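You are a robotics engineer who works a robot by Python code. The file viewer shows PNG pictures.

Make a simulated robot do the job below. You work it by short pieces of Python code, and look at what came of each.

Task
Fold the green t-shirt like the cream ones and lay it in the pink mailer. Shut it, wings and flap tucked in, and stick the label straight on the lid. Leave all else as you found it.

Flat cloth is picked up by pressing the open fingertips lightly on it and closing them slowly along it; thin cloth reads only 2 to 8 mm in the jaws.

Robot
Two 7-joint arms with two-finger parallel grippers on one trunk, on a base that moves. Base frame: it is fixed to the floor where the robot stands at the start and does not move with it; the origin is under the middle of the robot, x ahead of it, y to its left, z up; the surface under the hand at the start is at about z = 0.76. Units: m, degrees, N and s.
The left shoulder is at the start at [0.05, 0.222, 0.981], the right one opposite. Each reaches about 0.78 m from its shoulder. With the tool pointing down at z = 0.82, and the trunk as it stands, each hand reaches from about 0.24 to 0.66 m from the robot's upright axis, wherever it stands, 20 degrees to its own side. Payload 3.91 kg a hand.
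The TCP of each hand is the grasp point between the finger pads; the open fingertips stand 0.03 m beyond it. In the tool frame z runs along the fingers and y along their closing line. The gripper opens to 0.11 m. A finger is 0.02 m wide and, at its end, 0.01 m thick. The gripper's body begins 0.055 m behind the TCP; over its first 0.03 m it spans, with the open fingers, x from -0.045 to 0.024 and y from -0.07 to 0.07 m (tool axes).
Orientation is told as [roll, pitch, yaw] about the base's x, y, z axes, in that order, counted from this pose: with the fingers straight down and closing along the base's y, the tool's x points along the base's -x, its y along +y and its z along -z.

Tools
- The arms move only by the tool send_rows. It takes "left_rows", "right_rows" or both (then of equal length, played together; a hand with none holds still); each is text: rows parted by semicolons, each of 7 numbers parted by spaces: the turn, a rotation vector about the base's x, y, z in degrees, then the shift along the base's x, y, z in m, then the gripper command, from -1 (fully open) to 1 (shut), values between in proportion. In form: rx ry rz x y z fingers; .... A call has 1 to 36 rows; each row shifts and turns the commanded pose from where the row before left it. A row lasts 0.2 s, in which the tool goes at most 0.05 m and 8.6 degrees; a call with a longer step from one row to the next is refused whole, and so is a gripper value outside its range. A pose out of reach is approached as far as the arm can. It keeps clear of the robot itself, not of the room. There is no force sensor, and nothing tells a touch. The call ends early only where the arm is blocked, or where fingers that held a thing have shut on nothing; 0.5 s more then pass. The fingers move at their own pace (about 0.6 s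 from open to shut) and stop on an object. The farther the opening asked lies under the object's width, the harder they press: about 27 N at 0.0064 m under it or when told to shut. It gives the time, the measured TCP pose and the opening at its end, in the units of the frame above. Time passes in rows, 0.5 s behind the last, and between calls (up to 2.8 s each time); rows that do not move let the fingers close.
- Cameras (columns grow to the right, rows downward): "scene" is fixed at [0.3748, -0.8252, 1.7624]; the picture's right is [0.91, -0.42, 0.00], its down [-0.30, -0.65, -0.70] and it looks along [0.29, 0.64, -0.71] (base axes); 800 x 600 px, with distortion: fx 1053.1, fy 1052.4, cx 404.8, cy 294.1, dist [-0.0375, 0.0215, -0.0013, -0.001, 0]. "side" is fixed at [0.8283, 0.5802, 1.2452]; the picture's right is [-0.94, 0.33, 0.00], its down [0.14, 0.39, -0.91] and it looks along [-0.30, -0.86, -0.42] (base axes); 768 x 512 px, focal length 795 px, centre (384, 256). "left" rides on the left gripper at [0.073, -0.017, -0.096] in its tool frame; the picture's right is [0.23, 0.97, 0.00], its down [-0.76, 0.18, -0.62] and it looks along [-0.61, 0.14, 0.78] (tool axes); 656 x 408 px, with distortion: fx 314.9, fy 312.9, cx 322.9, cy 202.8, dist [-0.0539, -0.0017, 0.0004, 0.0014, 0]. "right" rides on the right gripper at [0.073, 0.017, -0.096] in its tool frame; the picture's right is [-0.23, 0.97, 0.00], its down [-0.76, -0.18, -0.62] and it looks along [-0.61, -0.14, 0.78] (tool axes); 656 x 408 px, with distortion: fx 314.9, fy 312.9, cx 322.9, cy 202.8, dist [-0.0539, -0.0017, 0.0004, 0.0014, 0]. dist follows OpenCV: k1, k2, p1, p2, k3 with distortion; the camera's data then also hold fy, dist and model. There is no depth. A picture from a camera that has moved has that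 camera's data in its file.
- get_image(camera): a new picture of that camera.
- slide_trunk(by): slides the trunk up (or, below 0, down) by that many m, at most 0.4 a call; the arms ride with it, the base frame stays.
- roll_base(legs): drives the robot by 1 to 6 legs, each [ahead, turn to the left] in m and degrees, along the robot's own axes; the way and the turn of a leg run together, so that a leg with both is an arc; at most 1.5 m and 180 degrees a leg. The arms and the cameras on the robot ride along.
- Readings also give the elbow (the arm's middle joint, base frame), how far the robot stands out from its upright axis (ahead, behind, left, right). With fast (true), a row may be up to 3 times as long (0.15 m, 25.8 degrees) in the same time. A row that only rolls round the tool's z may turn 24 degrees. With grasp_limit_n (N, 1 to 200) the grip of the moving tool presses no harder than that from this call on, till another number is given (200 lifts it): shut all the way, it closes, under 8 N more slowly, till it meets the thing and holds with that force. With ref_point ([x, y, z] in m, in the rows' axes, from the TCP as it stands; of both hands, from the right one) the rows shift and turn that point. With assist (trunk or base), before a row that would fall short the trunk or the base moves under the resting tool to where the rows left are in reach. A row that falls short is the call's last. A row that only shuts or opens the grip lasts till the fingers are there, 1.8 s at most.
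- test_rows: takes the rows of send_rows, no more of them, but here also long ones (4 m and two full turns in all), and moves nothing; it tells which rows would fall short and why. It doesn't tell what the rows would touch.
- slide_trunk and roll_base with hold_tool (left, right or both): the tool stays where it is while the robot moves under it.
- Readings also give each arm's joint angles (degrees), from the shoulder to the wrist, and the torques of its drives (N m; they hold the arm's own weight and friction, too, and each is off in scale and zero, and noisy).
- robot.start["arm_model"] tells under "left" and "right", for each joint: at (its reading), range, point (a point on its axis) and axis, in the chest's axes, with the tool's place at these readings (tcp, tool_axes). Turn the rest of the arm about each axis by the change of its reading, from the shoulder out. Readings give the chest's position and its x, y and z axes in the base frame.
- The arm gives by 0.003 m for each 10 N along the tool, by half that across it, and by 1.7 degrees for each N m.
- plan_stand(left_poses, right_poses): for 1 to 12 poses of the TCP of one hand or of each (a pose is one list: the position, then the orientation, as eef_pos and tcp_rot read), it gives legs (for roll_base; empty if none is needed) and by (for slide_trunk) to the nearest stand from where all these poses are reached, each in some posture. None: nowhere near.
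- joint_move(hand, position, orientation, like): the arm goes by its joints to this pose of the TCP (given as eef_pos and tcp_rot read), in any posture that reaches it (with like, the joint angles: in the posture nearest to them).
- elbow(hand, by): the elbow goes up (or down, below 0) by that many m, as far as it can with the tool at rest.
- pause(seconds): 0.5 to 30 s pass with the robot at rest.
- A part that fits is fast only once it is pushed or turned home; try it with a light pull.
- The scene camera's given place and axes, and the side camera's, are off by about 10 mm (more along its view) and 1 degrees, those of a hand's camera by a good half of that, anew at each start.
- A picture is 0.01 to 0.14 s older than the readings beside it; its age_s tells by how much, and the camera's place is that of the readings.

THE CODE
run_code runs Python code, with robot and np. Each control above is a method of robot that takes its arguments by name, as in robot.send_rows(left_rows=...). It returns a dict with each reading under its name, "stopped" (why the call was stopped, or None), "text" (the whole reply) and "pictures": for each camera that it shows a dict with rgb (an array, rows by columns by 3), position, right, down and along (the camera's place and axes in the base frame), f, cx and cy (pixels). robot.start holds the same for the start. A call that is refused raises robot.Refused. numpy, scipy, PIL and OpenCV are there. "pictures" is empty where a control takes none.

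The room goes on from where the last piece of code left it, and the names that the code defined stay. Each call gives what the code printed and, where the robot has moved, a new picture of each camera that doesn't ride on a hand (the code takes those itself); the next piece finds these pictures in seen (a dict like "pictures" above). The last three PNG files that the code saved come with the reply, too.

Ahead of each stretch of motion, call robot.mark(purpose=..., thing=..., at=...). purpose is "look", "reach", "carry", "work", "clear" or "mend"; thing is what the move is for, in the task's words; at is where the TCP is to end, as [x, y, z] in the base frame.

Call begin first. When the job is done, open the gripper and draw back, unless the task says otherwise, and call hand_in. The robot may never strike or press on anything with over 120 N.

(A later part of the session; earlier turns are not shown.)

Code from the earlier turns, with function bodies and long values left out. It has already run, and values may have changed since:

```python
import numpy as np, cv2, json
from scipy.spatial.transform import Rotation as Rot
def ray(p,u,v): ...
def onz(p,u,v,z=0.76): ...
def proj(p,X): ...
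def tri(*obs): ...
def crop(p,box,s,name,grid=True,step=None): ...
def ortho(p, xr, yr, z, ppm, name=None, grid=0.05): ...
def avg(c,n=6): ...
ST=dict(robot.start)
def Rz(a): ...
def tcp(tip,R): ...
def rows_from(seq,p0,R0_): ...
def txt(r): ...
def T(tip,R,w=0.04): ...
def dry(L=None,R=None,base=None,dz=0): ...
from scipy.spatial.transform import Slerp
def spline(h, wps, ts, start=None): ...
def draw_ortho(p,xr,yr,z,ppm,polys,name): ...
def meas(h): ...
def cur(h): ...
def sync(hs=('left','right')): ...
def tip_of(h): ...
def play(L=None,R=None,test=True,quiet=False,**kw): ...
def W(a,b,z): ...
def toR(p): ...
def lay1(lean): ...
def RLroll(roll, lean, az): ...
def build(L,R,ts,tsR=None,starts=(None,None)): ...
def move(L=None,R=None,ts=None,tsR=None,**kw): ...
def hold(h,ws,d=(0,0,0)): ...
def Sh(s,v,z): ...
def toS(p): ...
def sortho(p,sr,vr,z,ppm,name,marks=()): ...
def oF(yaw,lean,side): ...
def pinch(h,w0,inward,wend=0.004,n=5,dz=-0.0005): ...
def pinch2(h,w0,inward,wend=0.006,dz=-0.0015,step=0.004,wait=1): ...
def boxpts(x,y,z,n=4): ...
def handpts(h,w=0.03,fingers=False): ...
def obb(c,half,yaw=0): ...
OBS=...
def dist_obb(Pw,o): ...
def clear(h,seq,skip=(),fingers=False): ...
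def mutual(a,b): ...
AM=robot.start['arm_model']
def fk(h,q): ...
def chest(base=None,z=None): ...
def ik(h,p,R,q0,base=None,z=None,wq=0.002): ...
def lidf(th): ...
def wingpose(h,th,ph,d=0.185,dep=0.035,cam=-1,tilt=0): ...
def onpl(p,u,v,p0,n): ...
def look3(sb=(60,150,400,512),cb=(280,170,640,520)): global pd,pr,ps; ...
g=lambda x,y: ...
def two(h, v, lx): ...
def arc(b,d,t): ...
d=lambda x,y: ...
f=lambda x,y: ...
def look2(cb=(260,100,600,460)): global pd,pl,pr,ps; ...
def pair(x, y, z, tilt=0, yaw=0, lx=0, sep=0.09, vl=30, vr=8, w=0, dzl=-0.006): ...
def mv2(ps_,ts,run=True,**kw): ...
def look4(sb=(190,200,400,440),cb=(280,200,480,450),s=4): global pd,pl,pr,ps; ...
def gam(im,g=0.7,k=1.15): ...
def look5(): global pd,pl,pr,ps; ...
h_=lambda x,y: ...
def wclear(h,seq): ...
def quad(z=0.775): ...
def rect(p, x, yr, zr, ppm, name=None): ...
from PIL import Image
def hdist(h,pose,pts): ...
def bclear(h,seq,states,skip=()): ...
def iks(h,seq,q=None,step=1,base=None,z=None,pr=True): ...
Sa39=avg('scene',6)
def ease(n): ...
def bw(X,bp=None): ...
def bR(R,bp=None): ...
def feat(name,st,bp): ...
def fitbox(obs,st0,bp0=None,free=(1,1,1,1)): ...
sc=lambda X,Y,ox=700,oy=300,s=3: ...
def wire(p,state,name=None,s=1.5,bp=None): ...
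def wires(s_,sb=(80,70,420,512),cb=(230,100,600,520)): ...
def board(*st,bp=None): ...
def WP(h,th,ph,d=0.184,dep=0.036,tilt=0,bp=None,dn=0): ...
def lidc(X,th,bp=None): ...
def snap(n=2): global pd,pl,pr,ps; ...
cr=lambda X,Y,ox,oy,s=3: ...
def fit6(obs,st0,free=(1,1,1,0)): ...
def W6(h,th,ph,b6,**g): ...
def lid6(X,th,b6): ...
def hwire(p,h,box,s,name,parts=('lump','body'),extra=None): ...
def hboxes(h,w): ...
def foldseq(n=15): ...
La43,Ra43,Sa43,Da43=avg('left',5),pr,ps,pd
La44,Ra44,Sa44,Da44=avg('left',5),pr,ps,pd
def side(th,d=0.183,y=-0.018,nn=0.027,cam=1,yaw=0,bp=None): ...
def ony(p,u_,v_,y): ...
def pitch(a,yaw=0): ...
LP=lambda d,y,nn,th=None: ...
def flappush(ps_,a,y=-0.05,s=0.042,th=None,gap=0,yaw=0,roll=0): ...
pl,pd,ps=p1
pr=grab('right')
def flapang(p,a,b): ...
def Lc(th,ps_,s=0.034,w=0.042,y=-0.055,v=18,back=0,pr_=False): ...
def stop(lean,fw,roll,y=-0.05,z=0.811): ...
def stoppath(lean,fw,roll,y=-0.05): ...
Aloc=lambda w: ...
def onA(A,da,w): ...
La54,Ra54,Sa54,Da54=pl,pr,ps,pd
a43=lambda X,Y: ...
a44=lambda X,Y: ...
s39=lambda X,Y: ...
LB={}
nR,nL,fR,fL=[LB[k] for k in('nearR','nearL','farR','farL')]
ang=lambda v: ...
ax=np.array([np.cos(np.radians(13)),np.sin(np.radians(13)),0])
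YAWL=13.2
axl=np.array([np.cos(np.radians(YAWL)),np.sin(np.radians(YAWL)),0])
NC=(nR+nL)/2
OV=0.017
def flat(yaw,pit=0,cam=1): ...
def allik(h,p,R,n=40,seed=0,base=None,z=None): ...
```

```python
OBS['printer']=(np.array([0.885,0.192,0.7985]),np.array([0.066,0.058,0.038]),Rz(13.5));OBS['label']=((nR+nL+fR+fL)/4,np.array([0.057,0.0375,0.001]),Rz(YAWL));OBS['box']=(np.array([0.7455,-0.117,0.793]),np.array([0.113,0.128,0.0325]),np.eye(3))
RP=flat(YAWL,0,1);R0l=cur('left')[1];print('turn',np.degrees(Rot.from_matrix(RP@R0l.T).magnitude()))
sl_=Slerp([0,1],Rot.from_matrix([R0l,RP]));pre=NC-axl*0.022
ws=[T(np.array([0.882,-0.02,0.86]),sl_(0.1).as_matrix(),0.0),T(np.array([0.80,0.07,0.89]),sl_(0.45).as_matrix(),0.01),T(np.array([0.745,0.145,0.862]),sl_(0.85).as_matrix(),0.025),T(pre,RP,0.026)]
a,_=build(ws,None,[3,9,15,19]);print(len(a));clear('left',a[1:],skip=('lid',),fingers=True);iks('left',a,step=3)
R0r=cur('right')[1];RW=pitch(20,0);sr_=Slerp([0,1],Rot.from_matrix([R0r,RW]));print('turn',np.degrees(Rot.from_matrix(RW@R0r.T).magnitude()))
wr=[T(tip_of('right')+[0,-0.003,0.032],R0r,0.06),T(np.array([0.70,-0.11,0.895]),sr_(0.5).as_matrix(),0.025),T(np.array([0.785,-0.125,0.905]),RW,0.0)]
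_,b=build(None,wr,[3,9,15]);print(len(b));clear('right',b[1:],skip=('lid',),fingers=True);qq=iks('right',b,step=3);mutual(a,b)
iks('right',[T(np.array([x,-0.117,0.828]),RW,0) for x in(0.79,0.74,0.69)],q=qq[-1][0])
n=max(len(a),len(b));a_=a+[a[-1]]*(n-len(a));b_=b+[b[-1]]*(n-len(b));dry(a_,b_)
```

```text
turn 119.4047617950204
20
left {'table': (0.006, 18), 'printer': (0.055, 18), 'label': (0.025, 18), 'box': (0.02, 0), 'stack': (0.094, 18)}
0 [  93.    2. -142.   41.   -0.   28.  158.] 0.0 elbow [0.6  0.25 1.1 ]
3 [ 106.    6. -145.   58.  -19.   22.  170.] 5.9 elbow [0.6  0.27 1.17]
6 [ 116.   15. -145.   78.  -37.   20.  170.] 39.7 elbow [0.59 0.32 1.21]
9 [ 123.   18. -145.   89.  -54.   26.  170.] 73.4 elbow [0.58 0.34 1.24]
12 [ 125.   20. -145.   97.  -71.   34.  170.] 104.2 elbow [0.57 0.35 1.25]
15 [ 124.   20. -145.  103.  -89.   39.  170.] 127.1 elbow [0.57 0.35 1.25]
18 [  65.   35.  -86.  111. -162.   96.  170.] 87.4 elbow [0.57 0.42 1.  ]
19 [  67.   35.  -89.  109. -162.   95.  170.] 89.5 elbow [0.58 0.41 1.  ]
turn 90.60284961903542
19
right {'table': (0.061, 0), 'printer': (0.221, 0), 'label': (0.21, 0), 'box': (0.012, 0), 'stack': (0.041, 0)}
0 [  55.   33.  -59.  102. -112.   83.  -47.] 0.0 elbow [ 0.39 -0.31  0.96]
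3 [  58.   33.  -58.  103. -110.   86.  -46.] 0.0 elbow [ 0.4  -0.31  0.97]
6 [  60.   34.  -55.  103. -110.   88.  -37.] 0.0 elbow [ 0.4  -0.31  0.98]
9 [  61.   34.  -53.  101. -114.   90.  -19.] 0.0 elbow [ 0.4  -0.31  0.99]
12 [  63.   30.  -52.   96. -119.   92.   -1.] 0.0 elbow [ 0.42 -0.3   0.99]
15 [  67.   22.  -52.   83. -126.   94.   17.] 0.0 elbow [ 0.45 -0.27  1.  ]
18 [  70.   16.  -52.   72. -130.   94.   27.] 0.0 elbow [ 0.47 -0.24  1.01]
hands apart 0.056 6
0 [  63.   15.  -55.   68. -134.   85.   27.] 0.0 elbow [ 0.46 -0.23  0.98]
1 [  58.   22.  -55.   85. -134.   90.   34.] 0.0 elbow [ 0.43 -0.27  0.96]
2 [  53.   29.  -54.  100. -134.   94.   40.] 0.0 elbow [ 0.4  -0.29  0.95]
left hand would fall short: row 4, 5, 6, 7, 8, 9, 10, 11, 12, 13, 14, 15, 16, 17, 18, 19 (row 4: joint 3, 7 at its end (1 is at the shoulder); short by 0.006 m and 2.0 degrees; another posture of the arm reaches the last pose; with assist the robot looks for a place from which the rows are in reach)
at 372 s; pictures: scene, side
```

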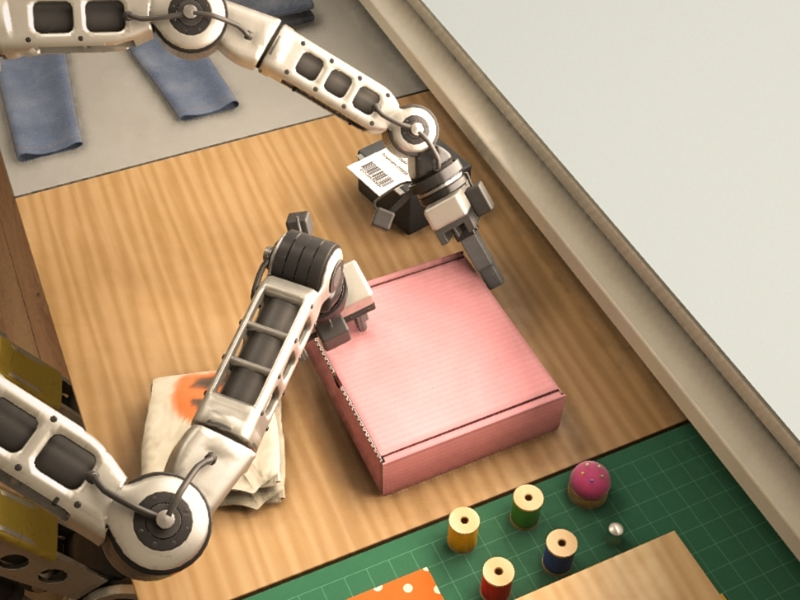

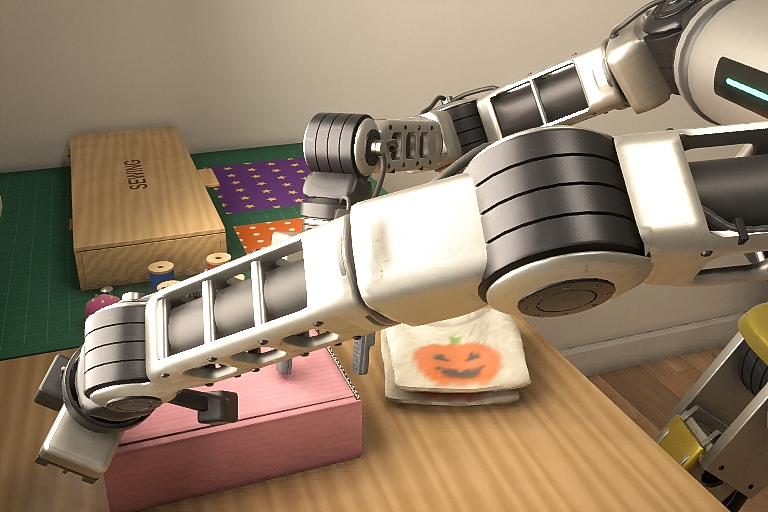

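```python
def fkw(h,q):
    c,M=chest();a_,B,pts,_=fk(h,q);return M@a_+c,M@B
def jpath(h,qs,ts,n,ends,wA,wB):
    from scipy.interpolate import PchipInterpolator
    f=PchipInterpolator(ts,np.array(qs));P=[fkw(h,f(t)) for t in np.linspace(0,1,400)]
    d=np.array([0]+[max(np.linalg.norm(P[i+1][0]-P[i][0])/0.046,np.degrees(Rot.from_matrix(P[i+1][1]@P[i][1].T).magnitude())/8.0) for i in range(399)]);cum=np.cumsum(d)
    m=int(np.ceil(cum[-1]))+3;w=np.ones(m);w[:2]=(0.35,0.75);w[-3:]=(0.8,0.5,0.25);s=np.cumsum(w)/w.sum()*cum[-1];tt=np.interp(s,cum,np.linspace(0,1,400))
    (pA,QA),(pB,QB)=ends;dA=pA-P[0][0];dB=pB-P[-1][0];rA=Rot.from_matrix(QA@P[0][1].T).as_rotvec();rB=Rot.from_matrix(QB@P[-1][1].T).as_rotvec();out=[]
    for t in tt:
        p,Q=fkw(h,f(t));out.append((p+dA*(1-t)+dB*t,Rot.from_rotvec(rA*(1-t)+rB*t).as_matrix()@Q,wA+(wB-wA)*min(1,max(0,(t-0.3)/0.5))))
    return out
q0=np.array(ST['left_joint angles']);pre=NC-axl*0.022
q4,e,pts=ik('left',tcp(pre,RP),RP,[58,29,-100,100,-28,-100,25]);print(np.round(q4),e,pts[3])
q3,e,_=ik('left',tcp(pre+[-0.015,-0.012,0.03],flat(YAWL-10,8)),flat(YAWL-10,8),q4)
q1,e,_=ik('left',tcp(np.array([0.885,-0.035,0.865]),R0l),R0l,q0);print(np.round(q1),e)
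qm=0.5*(q1+q3);pm,Qm=fkw('left',qm);print('mid tip',pm+0.03*Qm[:,2])
a=jpath('left',[q0,q1*0.92+q3*0.08,q3,q4],[0,0.15,0.88,1],0,(cur('left'),(tcp(pre,RP),RP)),0.0,0.026);print(len(a))
print(np.round([s[0]+0.03*s[1][:,2] for s in a[::2]],3))
clear('left',a[1:],skip=('lid',),fingers=True)
```

```text
[  56.   27. -102.   99.  -30. -107.   21.] 1.9013324295242043e-05 [0.5601 0.3823 0.9465]
[  97.    5. -141.   42.    1.   33.  159.] 2.558515851766305e-05
mid tip [ 0.8359 -0.008   0.7759]
22
[[ 0.881 -0.046  0.822]
 [ 0.877 -0.033  0.824]
 [ 0.861 -0.032  0.808]
 [ 0.846 -0.029  0.803]
 [ 0.832 -0.022  0.808]
 [ 0.819 -0.006  0.82 ]
 [ 0.807  0.019  0.836]
 [ 0.793  0.055  0.853]
 [ 0.776  0.101  0.867]
 [ 0.751  0.157  0.864]
 [ 0.765  0.165  0.842]]
left {'table': (0.001, 7), 'printer': (0.025, 4), 'label': (0.025, 20), 'box': (-0.031, 7), 'stack': (0.094, 20)}
at 372 s; pictures: none, as the robot has not moved
```

```python
q4,e,pts=ik('left',tcp(pre,RP),RP,[48,32,-88,100,-38,-98,14]);print(np.round(q4),e,pts[3])
q3,e,_=ik('left',tcp(pre+[-0.012,-0.012,0.022],flat(YAWL-10,6)),flat(YAWL-10,6),q4)
qs=[q0,];
for k,tip in((0.1,(0.885,-0.028,0.865)),(0.36,(0.85,0.02,0.89)),(0.66,(0.795,0.085,0.888))):
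    qm=q1*(1-k)+q3*k;pm,Qm=fkw('left',qm);q,e,_=ik('left',tcp(np.array(tip),Qm),Qm,qm);print(k,np.round(q),round(e,1),'z',Qm[:,2].round(2),'x',Qm[:,0].round(2));qs.append(q)
qs+=[q3,q4]
a=jpath('left',qs,[0,0.15,0.38,0.63,0.88,1],0,(cur('left'),(tcp(pre,RP),RP)),0.0,0.026);print(len(a))
print(np.round([s[0]+0.03*s[1][:,2] for s in a[::2]],3))
clear('left',a[1:],skip=('lid',),fingers=True);mutual(a,b)
n=max(len(a),len(b));a_=a+[a[-1]]*(n-len(a));b_=b+[b[-1]]*(n-len(b));print(robot.test_rows(left_rows=txt(rows_from(a_,*cur('left'))),right_rows=txt(rows_from(b_,*cur('right'))))['text'][:400])
```

```text
[  46.   28.  -89.   99.  -39. -102.   13.] 1.4301202052996598e-05 [0.5323 0.393  0.913 ]
0.1 [  99.    9. -137.   51.   -2.   23.  147.] 0.0 z [ 0.32 -0.68 -0.66] x [-0.68  0.31 -0.66]
0.36 [ 106.   25. -135.   86.   -1.   -9.  108.] 0.0 z [ 0.54 -0.67 -0.52] x [-0.19  0.5  -0.84]
0.66 [  79.   45. -107.  113.  -10.  -52.   51.] 0.0 z [ 0.82 -0.48 -0.3 ] x [ 0.22  0.76 -0.61]
22
[[ 0.881 -0.047  0.825]
 [ 0.884 -0.026  0.87 ]
 [ 0.868 -0.007  0.883]
 [ 0.852  0.017  0.889]
 [ 0.815  0.036  0.884]
 [ 0.792  0.06   0.889]
 [ 0.798  0.09   0.886]
 [ 0.8    0.114  0.877]
 [ 0.789  0.136  0.867]
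 [ 0.754  0.153  0.859]
 [ 0.763  0.164  0.84 ]]
left {'table': (0.006, 20), 'printer': (0.041, 14), 'label': (0.011, 15), 'box': (0.027, 0), 'stack': (0.094, 20)}
hands apart 0.095 0
every row is in reach
at 372 s; pictures: scene, side
```

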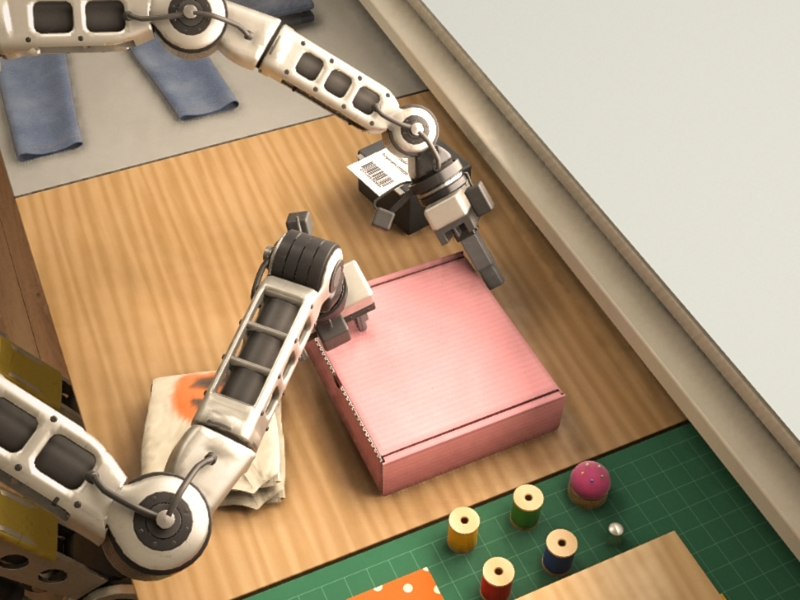

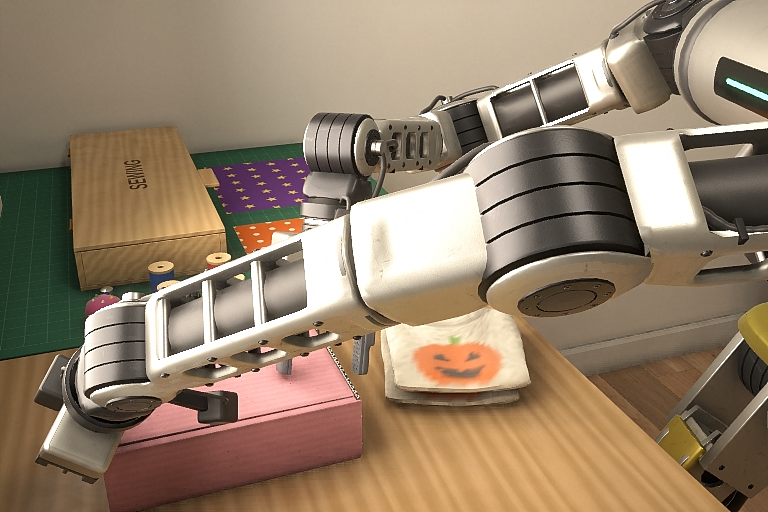

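```python
from scipy.interpolate import PchipInterpolator
N=len(a);kn=[0,3,8,14,19,N];tips=np.array([tip_of('left'),(0.883,-0.028,0.865),(0.84,0.025,0.892),(0.775,0.10,0.884),(0.753,0.153,0.853),pre])
f=PchipInterpolator(kn,tips);a2=[T(f(i+1),s[1],s[2]) for i,s in enumerate(a)]
clear('left',a2[1:],skip=('lid',),fingers=True);mutual(a2,b);qq=iks('left',a2,step=3)
robot.mark(purpose='reach',thing='label',at=[float(x) for x in tcp(NC+axl*OV,RP)])
o=play(a2,b)
snap();La55,Ra55,Sa55,Da55=pl,pr,ps,pd
Image.fromarray(cv2.resize(np.vstack([pl['rgb'],pr['rgb']]),None,fx=1.5,fy=1.5,interpolation=cv2.INTER_CUBIC)).save('a.png');crop(pd,(80,260,400,512),3.5,'b.png')
```

```text
left {'table': (0.006, 20), 'printer': (0.055, 3), 'label': (0.025, 20), 'box': (0.027, 0), 'stack': (0.094, 20)}
hands apart 0.095 6
0 [  93.    4. -139.   40.    0.   30.  155.] 0.0 elbow [0.6  0.26 1.1 ]
3 [ 100.   14. -134.   61.   -7.   15.  139.] 0.0 elbow [0.61 0.31 1.14]
6 [ 108.   22. -139.   85.  -17.   -9.  128.] 0.0 elbow [0.6  0.35 1.17]
9 [ 111.   26. -145.  102.  -20.  -35.  110.] 0.0 elbow [0.59 0.38 1.18]
12 [ 108.   26. -145.  115.  -10.  -63.   83.] 0.0 elbow [0.6  0.38 1.17]
15 [ 102.   21. -145.  119.   -2.  -87.   66.] 0.0 elbow [0.61 0.35 1.14]
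18 [  93.   13. -144.  112.    8. -106.   56.] 0.0 elbow [0.61 0.3  1.1 ]
21 [  86.    9. -142.   99.   12. -112.   57.] 0.0 elbow [0.61 0.29 1.06]
left tip [0.7666 0.1664 0.8374] err mm [-0.4  0.9  0.5] deg [-0.1  0.2 -0. ] w 0.027 q [71.3, 21.9, -121.9, 99.6, -11.8, -112.9, 36.4]
right tip [ 0.7858 -0.1243  0.9049] err mm [ 0.8  0.6 -0.1] deg [ 0.1 -0.1  0.2] w 0.0 q [69.2, 15.8, -51.3, 72.0, -131.0, 94.4, 27.0]
t 377.3 stopped None chest z 1.1037
at 377 s; pictures: scene, side, a.png, b.png
```

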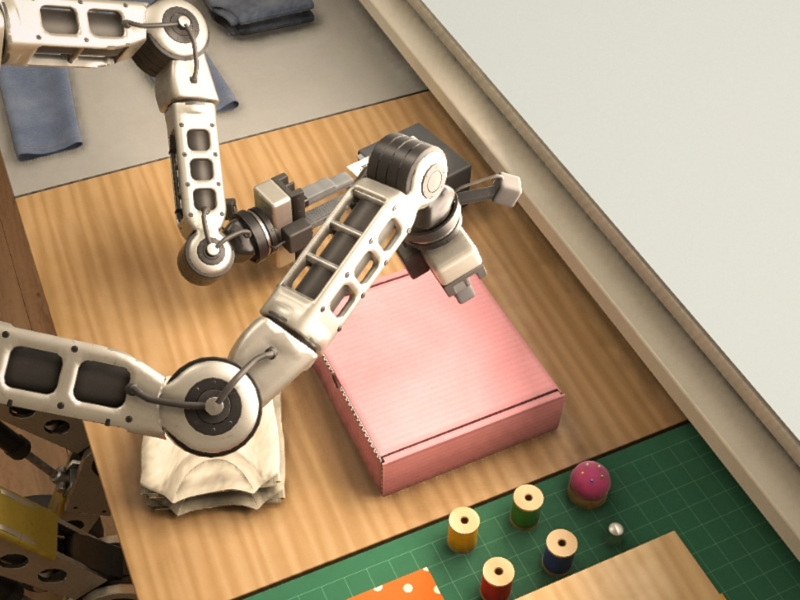

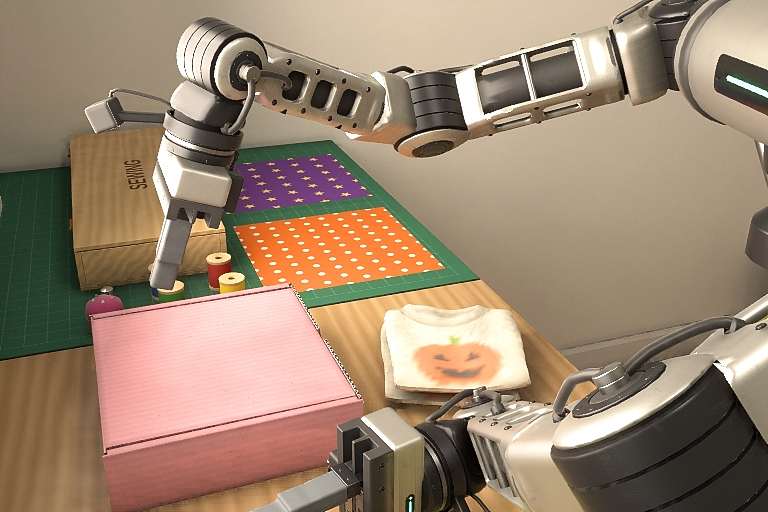

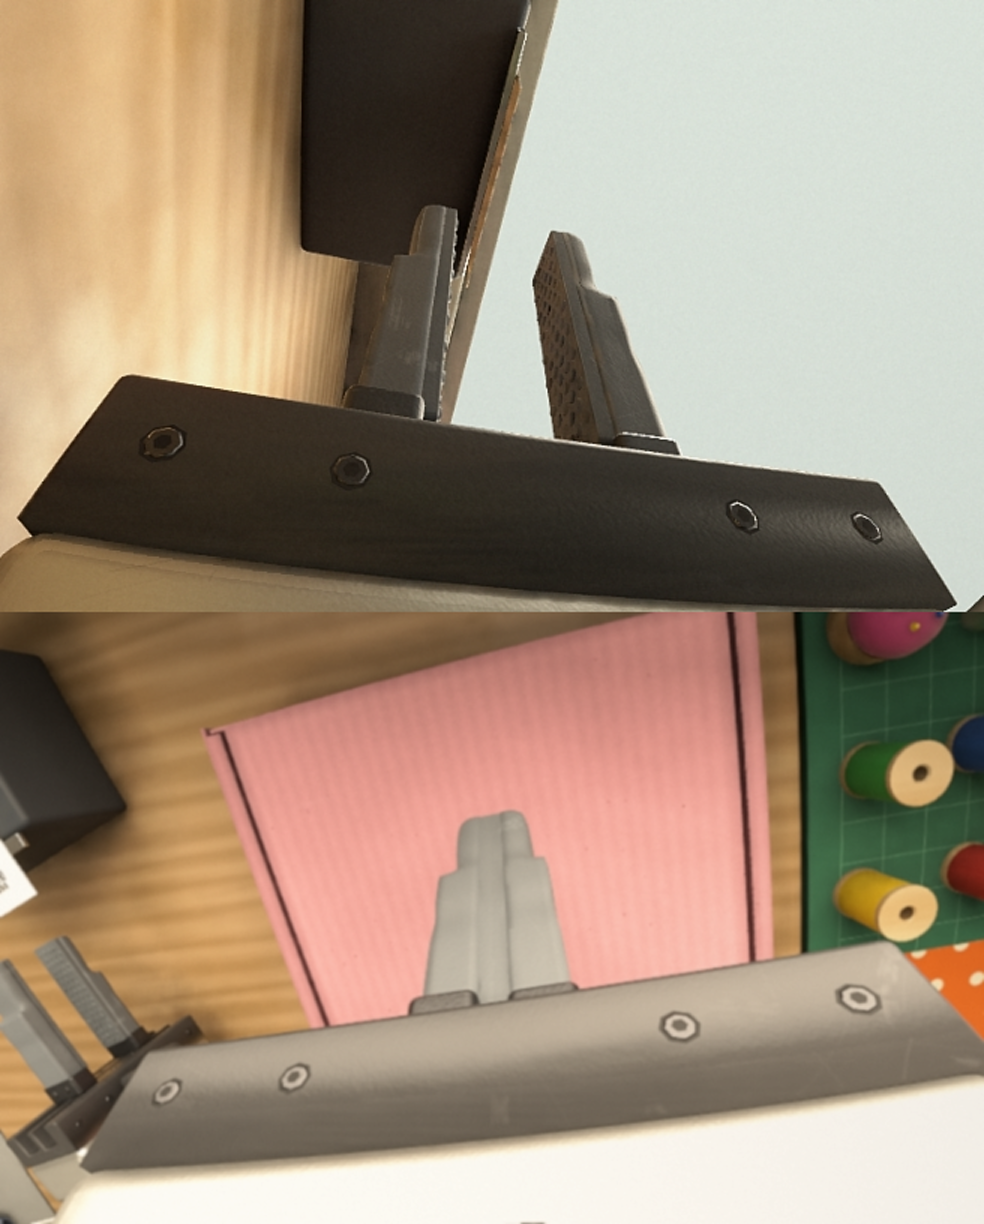

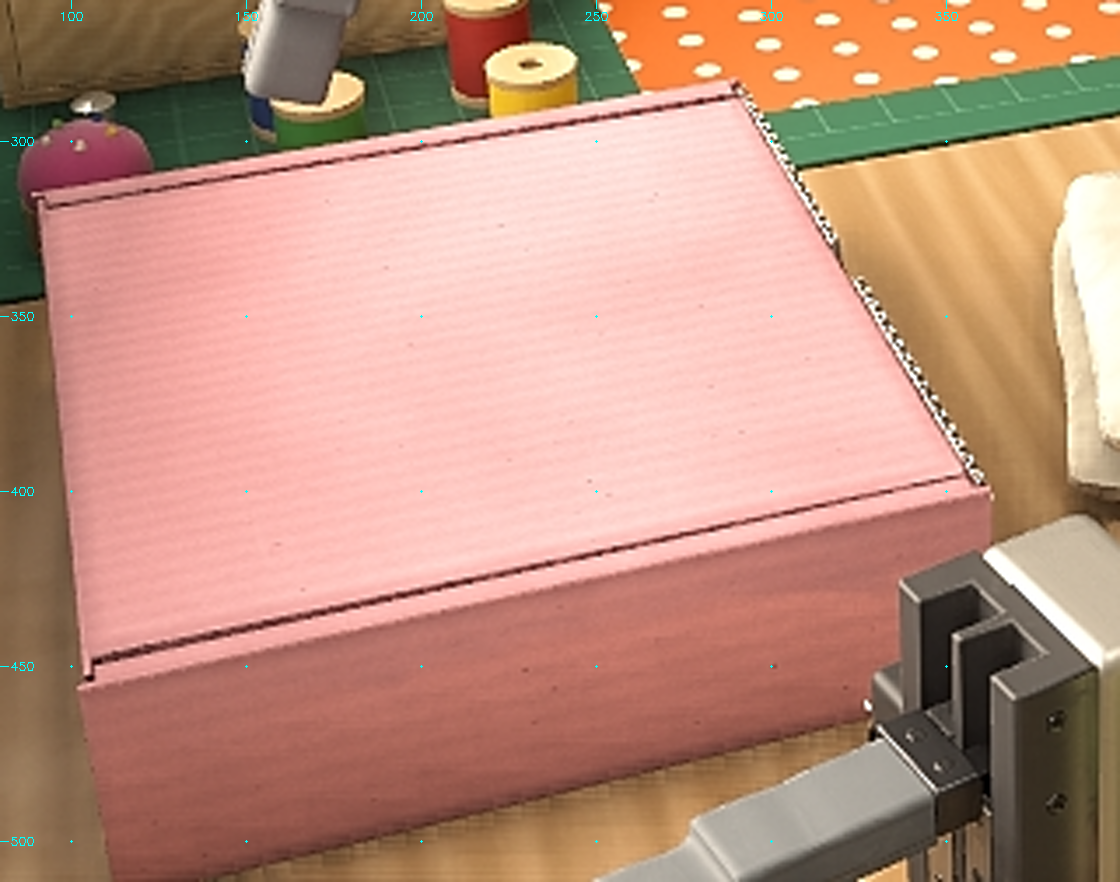

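```python
La55=avg('left',5);s=6;box=(285,0,375,210)
im=gam(La55['rgb']) if False else La55['rgb']
im=cv2.resize(im,None,fx=s,fy=s,interpolation=cv2.INTER_CUBIC)
for k in('nearR','nearL','farR','farL','bar front R','bar front L'):
    X=LB[k].copy();X[2]=0.837;uv=(proj(La55,X[None])[0]+.5)*s-.5;cv2.circle(im,tuple(np.round(uv).astype(int).tolist()),4,(0,255,255),1);cv2.putText(im,k,tuple((np.round(uv)+[14,4]).astype(int).tolist()),0,0.45,(0,0,255),1);print(k,(uv/s).round(1))
Image.fromarray(im[box[1]*s:box[3]*s,box[0]*s:(box[2]+20)*s]).save('a.png');print(La55['position'])
```

```text
nearR [313.1 201.3]
nearL [348.7  70.7]
farR [316.9 119.3]
farL [339.1  26.9]
bar front R [310.4 191.9]
bar front L [350.9  39.7]
[0.6317 0.21   0.8173]
at 377 s; pictures: a.png
```

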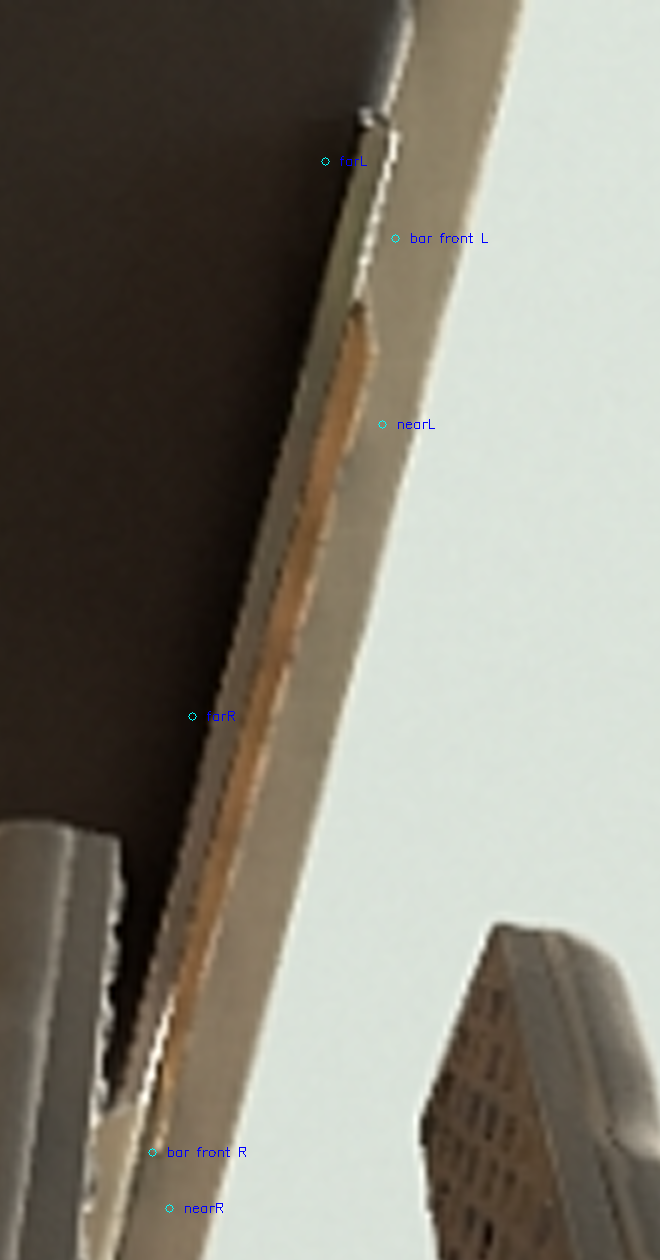

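```python
Ra55=avg('right',5);crop(Ra55,(0,120,110,330),6,'a.png')
l55=lambda X,Y:(La55,*cr(X,Y,285,0,6))
print('nearL',tri(l55(378,350),a43(1005,479),a44(928,781)),tri(l55(378,350),a43(1005,479),a44(928,781),s39(92,455)),tri(l55(378,350),s39(92,455)))
print('nearR',tri(l55(162,1150),a43(506,368)),tri(l55(162,1150),a43(506,368),s39(361,698)),tri(l55(162,1150),s39(361,698)))
print('bar L',tri(l55(398,135),a43(953,562)),tri(l55(398,135),a43(953,562),s39(172,368)))
```

```text
nearL (array([0.7844, 0.2118, 0.8359]), [0.0004, 0.0006, 0.0007]) (array([0.7822, 0.2106, 0.8357]), [0.0015, 0.0011, 0.0014, 0.0021]) (array([0.7807, 0.2114, 0.8347]), [0.001, 0.001])
nearR (array([0.8003, 0.1378, 0.8351]), [0.0005, 0.0005]) (array([0.7991, 0.1373, 0.8346]), [0.0014, 0.0009, 0.0019]) (array([0.7985, 0.1377, 0.8341]), [0.0016, 0.0016])
bar L (array([0.8052, 0.2284, 0.8354]), [0.0005, 0.0005]) (array([0.8032, 0.2274, 0.8351]), [0.0013, 0.0014, 0.0016])
at 377 s; pictures: a.png
```

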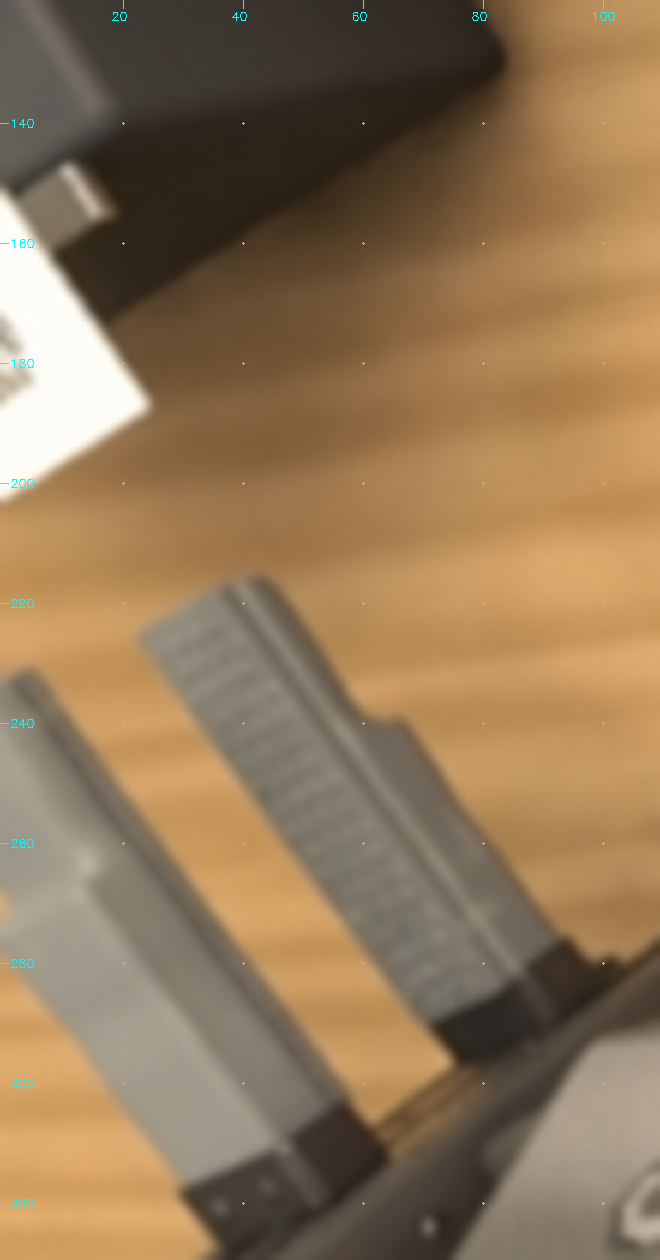

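```python
print('right cam nearR',onz(Ra55,*cr(150,405,0,120,6),0.835))
NC=np.array([0.7912,0.1744,0.8352]);g=NC+axl*0.0175+[0.0003,-0.0008,-0.0005]
a=spline('left',[T(g,RP,0.014)],[4]);a+=[(a[-1][0],RP,0.0)]
o=play(a,None,grasp_limit_n=10)
snap();La56,Ra56,Sa56,Da56=pl,pr,ps,pd
Image.fromarray(cv2.resize(np.vstack([pl['rgb'],pr['rgb']]),None,fx=1.5,fy=1.5,interpolation=cv2.INTER_CUBIC)).save('a.png')
```

```text
right cam nearR [0.7949 0.1316 0.835 ]
left tip [0.8082 0.1778 0.8355] err mm [-0.3  0.2  0.8] deg [-0.   0.   0.1] w 0.0002 q [71.5, 24.3, -119.8, 93.5, -12.8, -104.7, 35.9]
t 379.2 stopped None chest z 1.1029
at 379 s; pictures: scene, side, a.png
```

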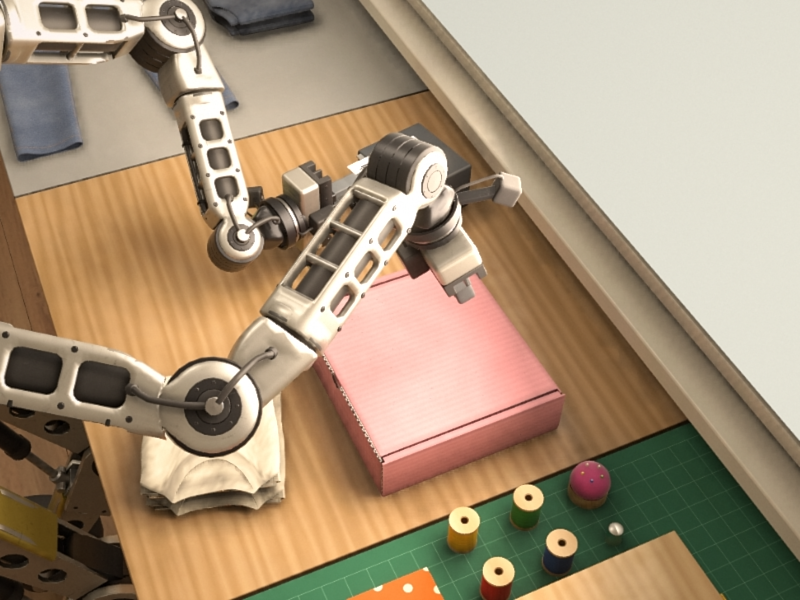

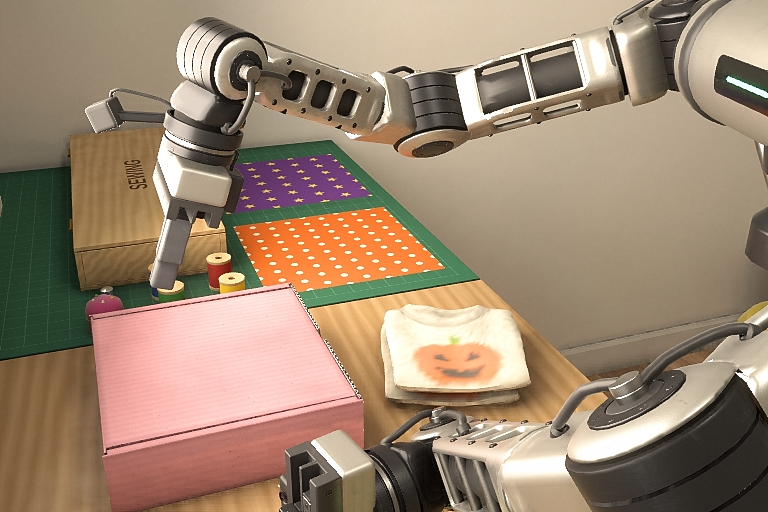

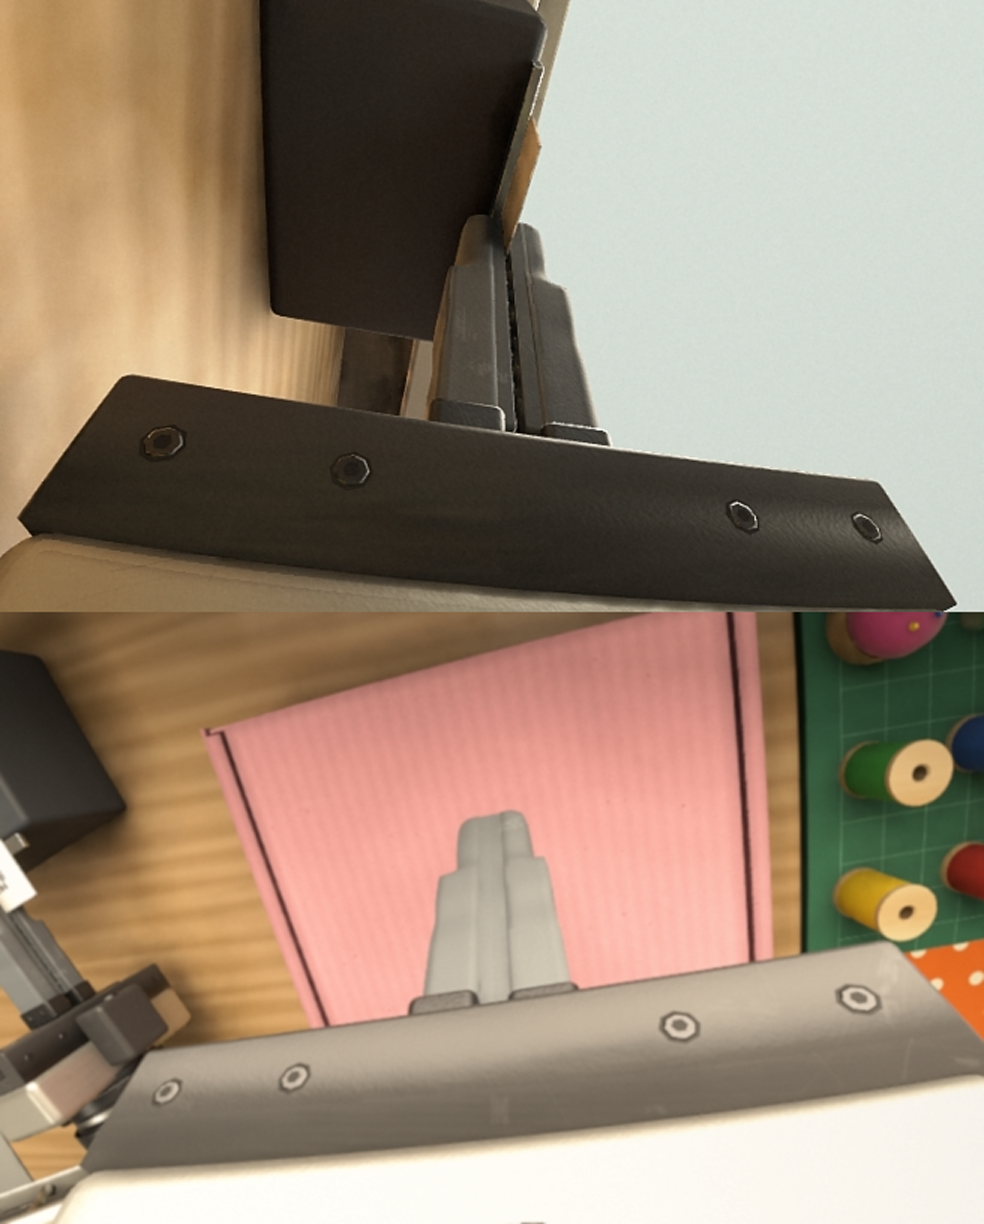

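```python
t0=tip_of('left');t0=cur('left')[0]+0.03*RP[:,2]
robot.mark(purpose='carry',thing='label',at=[0.668,-0.117,0.85])
a=spline('left',[T(t0+[0,0,0.012]-axl*0.003,RP,0.0),T(t0+[0,-0.004,0.05]-axl*0.02,RP,0.0)],[3,6])
o=play(a,None)
snap();La57,Ra57,Sa57,Da57=pl,pr,ps,pd
Image.fromarray(cv2.resize(np.vstack([pl['rgb'],pr['rgb']]),None,fx=1.5,fy=1.5,interpolation=cv2.INTER_CUBIC)).save('a.png')
```

```text
left tip [0.7883 0.1694 0.8847] err mm [-0.8  0.3  0.1] deg [-0.   0.1  0.1] w 0.0003 q [76.6, 25.8, -118.1, 103.9, -10.4, -110.6, 31.1]
t 380.8 stopped None chest z 1.1039
at 381 s; pictures: scene, side, a.png
```

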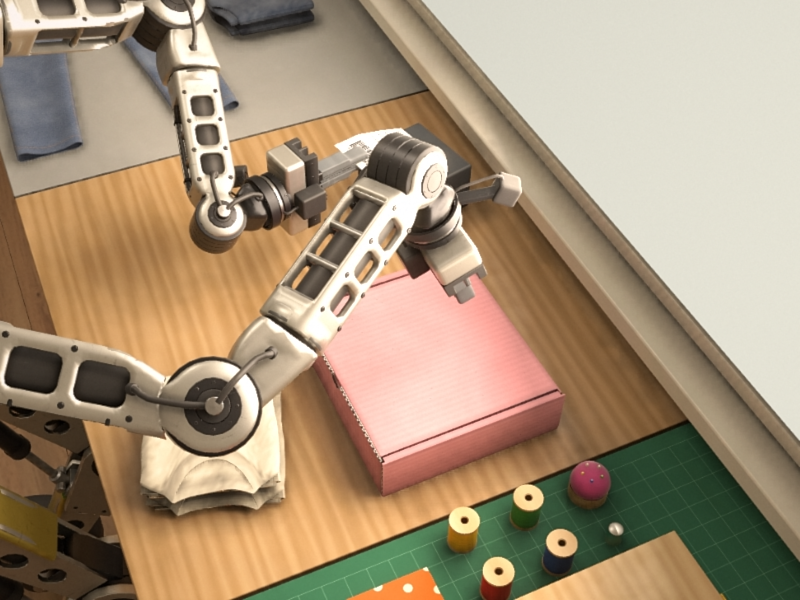

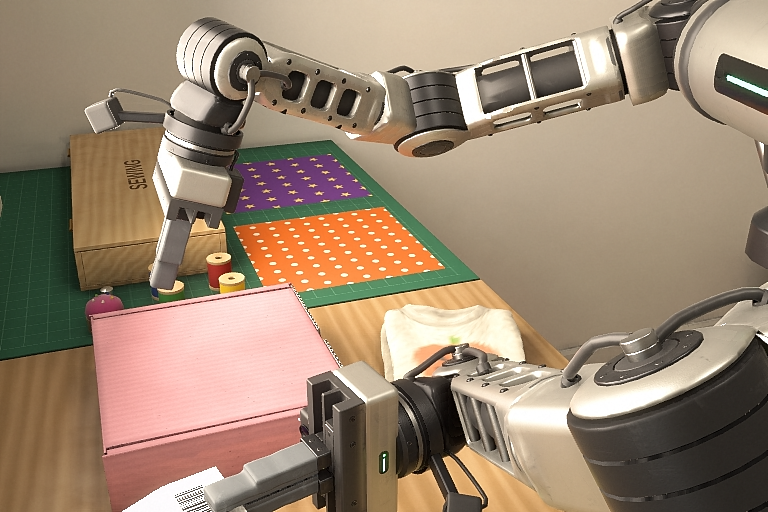

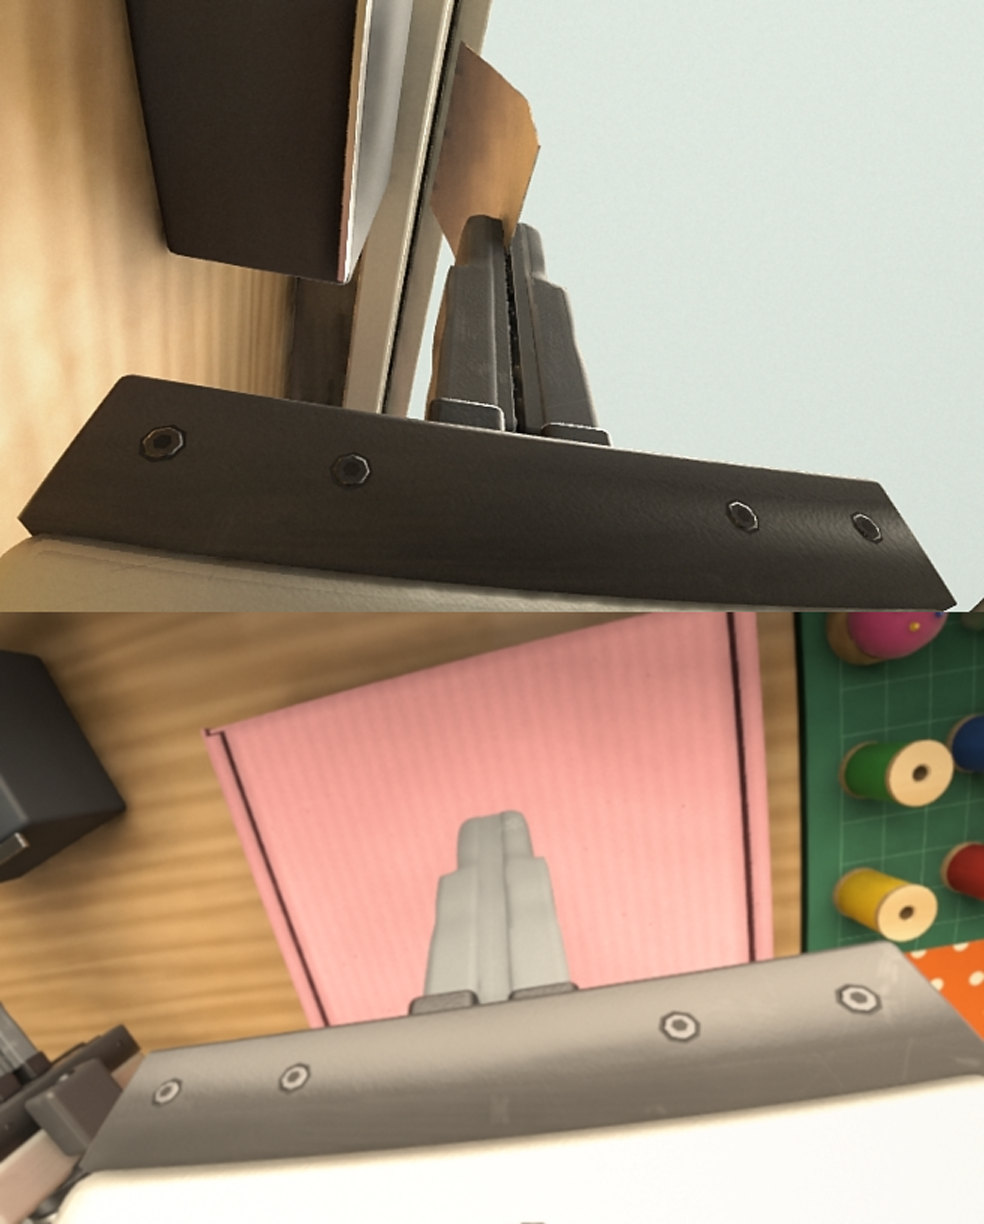

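```python
P,Q=meas('left');tipw=P+0.03*Q[:,2]
for uv in((540,146),(536,125),(527,98),(497,68),(465,42)):
    o_,d_=ray(La57,*cr(*uv,0,0,1.5));ol=Q.T@(o_-tipw);dl=Q.T@d_;X=ol+dl*(0.0375-ol[0])/dl[0];print(uv,X.round(4))
print('tool y',Q[:,1])
c55=lambda X,Y:cr(X,Y,80,260,3.5)
obs=[(Da55,'FLt',*c55(990,492)),(Da55,'BLt',*c55(79,688)),(Da55,'BRt',*c55(32,193)),(Da55,'FRt',*c55(738,80)),(Sa54,'FRt',*cr(411,853,280,250,4)),(Sa54,'FRb',*cr(413,985,280,250,4)),(Sa54,'BRt',*cr(1144,580,280,250,4)),(Sa54,'BRb',*cr(1110,716,280,250,4)),(Ra55,'BLt',*cr(204,730-612,0,0,1.5))]
bp_,_=fitbox(obs,(90,87,88,90),free=(0,0,0,0));BP=bp_.copy()
print('lid centre',bw([0.741,-0.1175,0.8255]))
ortho(avg('side',4),(0.60,0.89),(-0.27,0.04),0.825,3000,'a.png',0.02)
```

```text
(540, 146) [ 0.0375  0.0014 -0.0121]
(536, 125) [0.0375 0.0018 0.0037]
(527, 98) [0.0375 0.0013 0.0291]
(497, 68) [ 0.0375 -0.0074  0.0608]
(465, 42) [ 0.0375 -0.0203  0.0956]
tool y [0.0017 0.0004 1.    ]
FLt [ 0.3 -1.3]; BLt [ 0.1 -1.1]; BRt [ 0.1 -1.9]; FRt [ 0.3 -1.7]; FRt [-0.1  0.7]; FRb [-0.8  0.3]; BRt [-0.7 -1.1]; BRb [ 0.8 -1.7]; BLt [-5.3 -5.3]; 
BP [5.22 0.91 0.53] state [90. 87. 88. 90.]
lid centre [ 0.7462 -0.1166  0.8255]
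at 381 s; pictures: a.png
```

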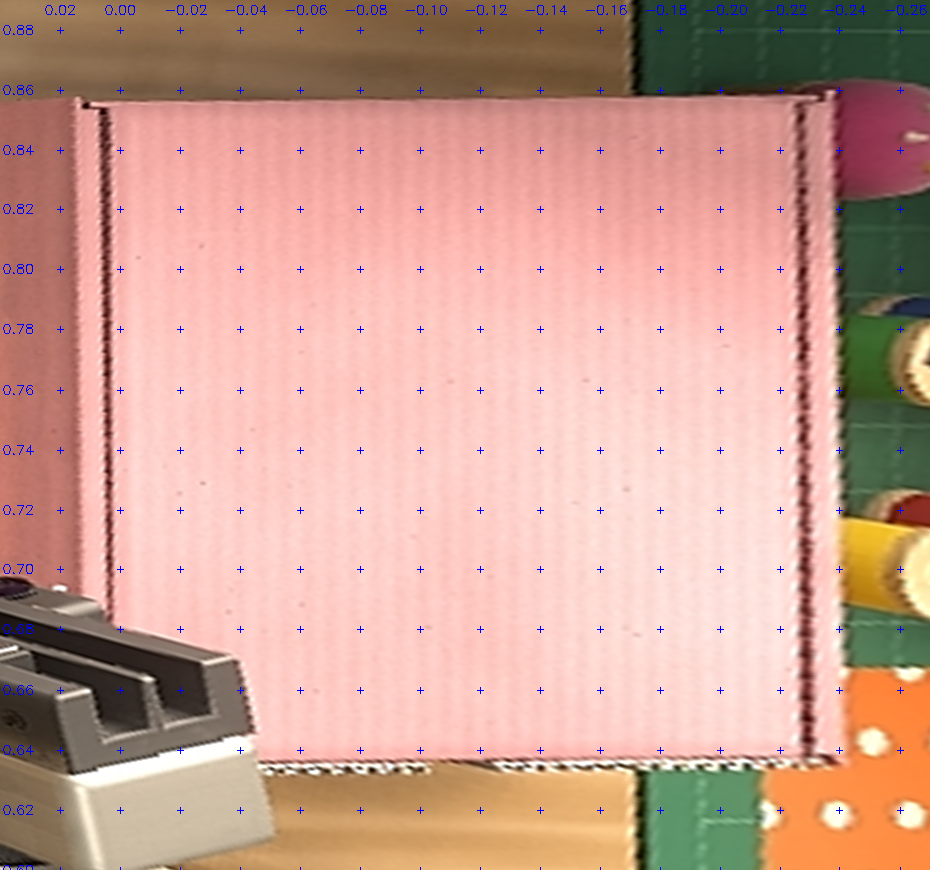

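```python
YB=0.5;RH=flat(YB,6);hov=np.array([0.706,-0.116,0.874])
a,_=build([T(np.array([0.735,0.06,0.897]),flat(7,3),0.0),T(np.array([0.708,-0.06,0.888]),flat(2,5),0.0),T(hov,RH,0.0)],None,[5,9,12]);print(len(a))
clear('left',a,skip=('lid','label'),fingers=True);mutual(a,[(*cur('right'),0)]);qq=iks('left',a,step=3)
iks('left',[T(np.array([0.705,-0.116,0.85]),flat(YB,12)),T(np.array([0.675,-0.116,0.857]),flat(YB,12)),T(np.array([0.66,-0.06,0.90]),flat(YB-5,14))],q=qq[-1][0])
o=play(a,None)
snap(3);La58,Ra58,Sa58,Da58=pl,pr,ps,pd
Image.fromarray(cv2.resize(np.vstack([pl['rgb'],pr['rgb']]),None,fx=1.5,fy=1.5,interpolation=cv2.INTER_CUBIC)).save('a.png');crop(pd,(110,250,330,420),5,'b.png');crop(ps,(320,250,520,420),5,'c.png')
```

```text
12
left {'table': (0.053, 11), 'printer': (0.058, 0), 'box': (0.005, 6), 'stack': (0.02, 11)}
hands apart 0.066 9
0 [  77.   24. -118.  104.  -10. -111.   30.] 0.0 elbow [0.6  0.36 1.03]
3 [  67.   17. -105.  104.  -18. -113.   17.] 0.0 elbow [0.59 0.32 0.99]
6 [  64.    3. -102.   94.  -18. -112.   13.] 0.0 elbow [0.57 0.25 0.97]
9 [  63.  -11. -101.   76.  -16. -105.   13.] 0.0 elbow [0.54 0.19 0.97]
11 [  61.  -17. -101.   66.  -16. -100.   14.] 0.0 elbow [0.53 0.16 0.97]
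0 [ 60. -17. -99.  65. -13. -98.  13.] 0.0 elbow [0.52 0.16 0.96]
1 [  59.  -17. -100.   70.  -13. -104.   13.] 0.0 elbow [0.52 0.16 0.96]
2 [  64.   -3.  -98.   98.  -11. -111.    7.] 0.0 elbow [0.56 0.22 0.97]
left tip [ 0.7053 -0.1156  0.8742] err mm [-0.7  0.4  0.3] deg [-0.1  0.2 -0. ] w 0.0003 q [64.8, -17.4, -105.0, 67.0, -10.2, -102.0, 17.0]
t 383.7 stopped None chest z 1.1023
at 384 s; pictures: scene, side, a.png, b.png, c.png
```

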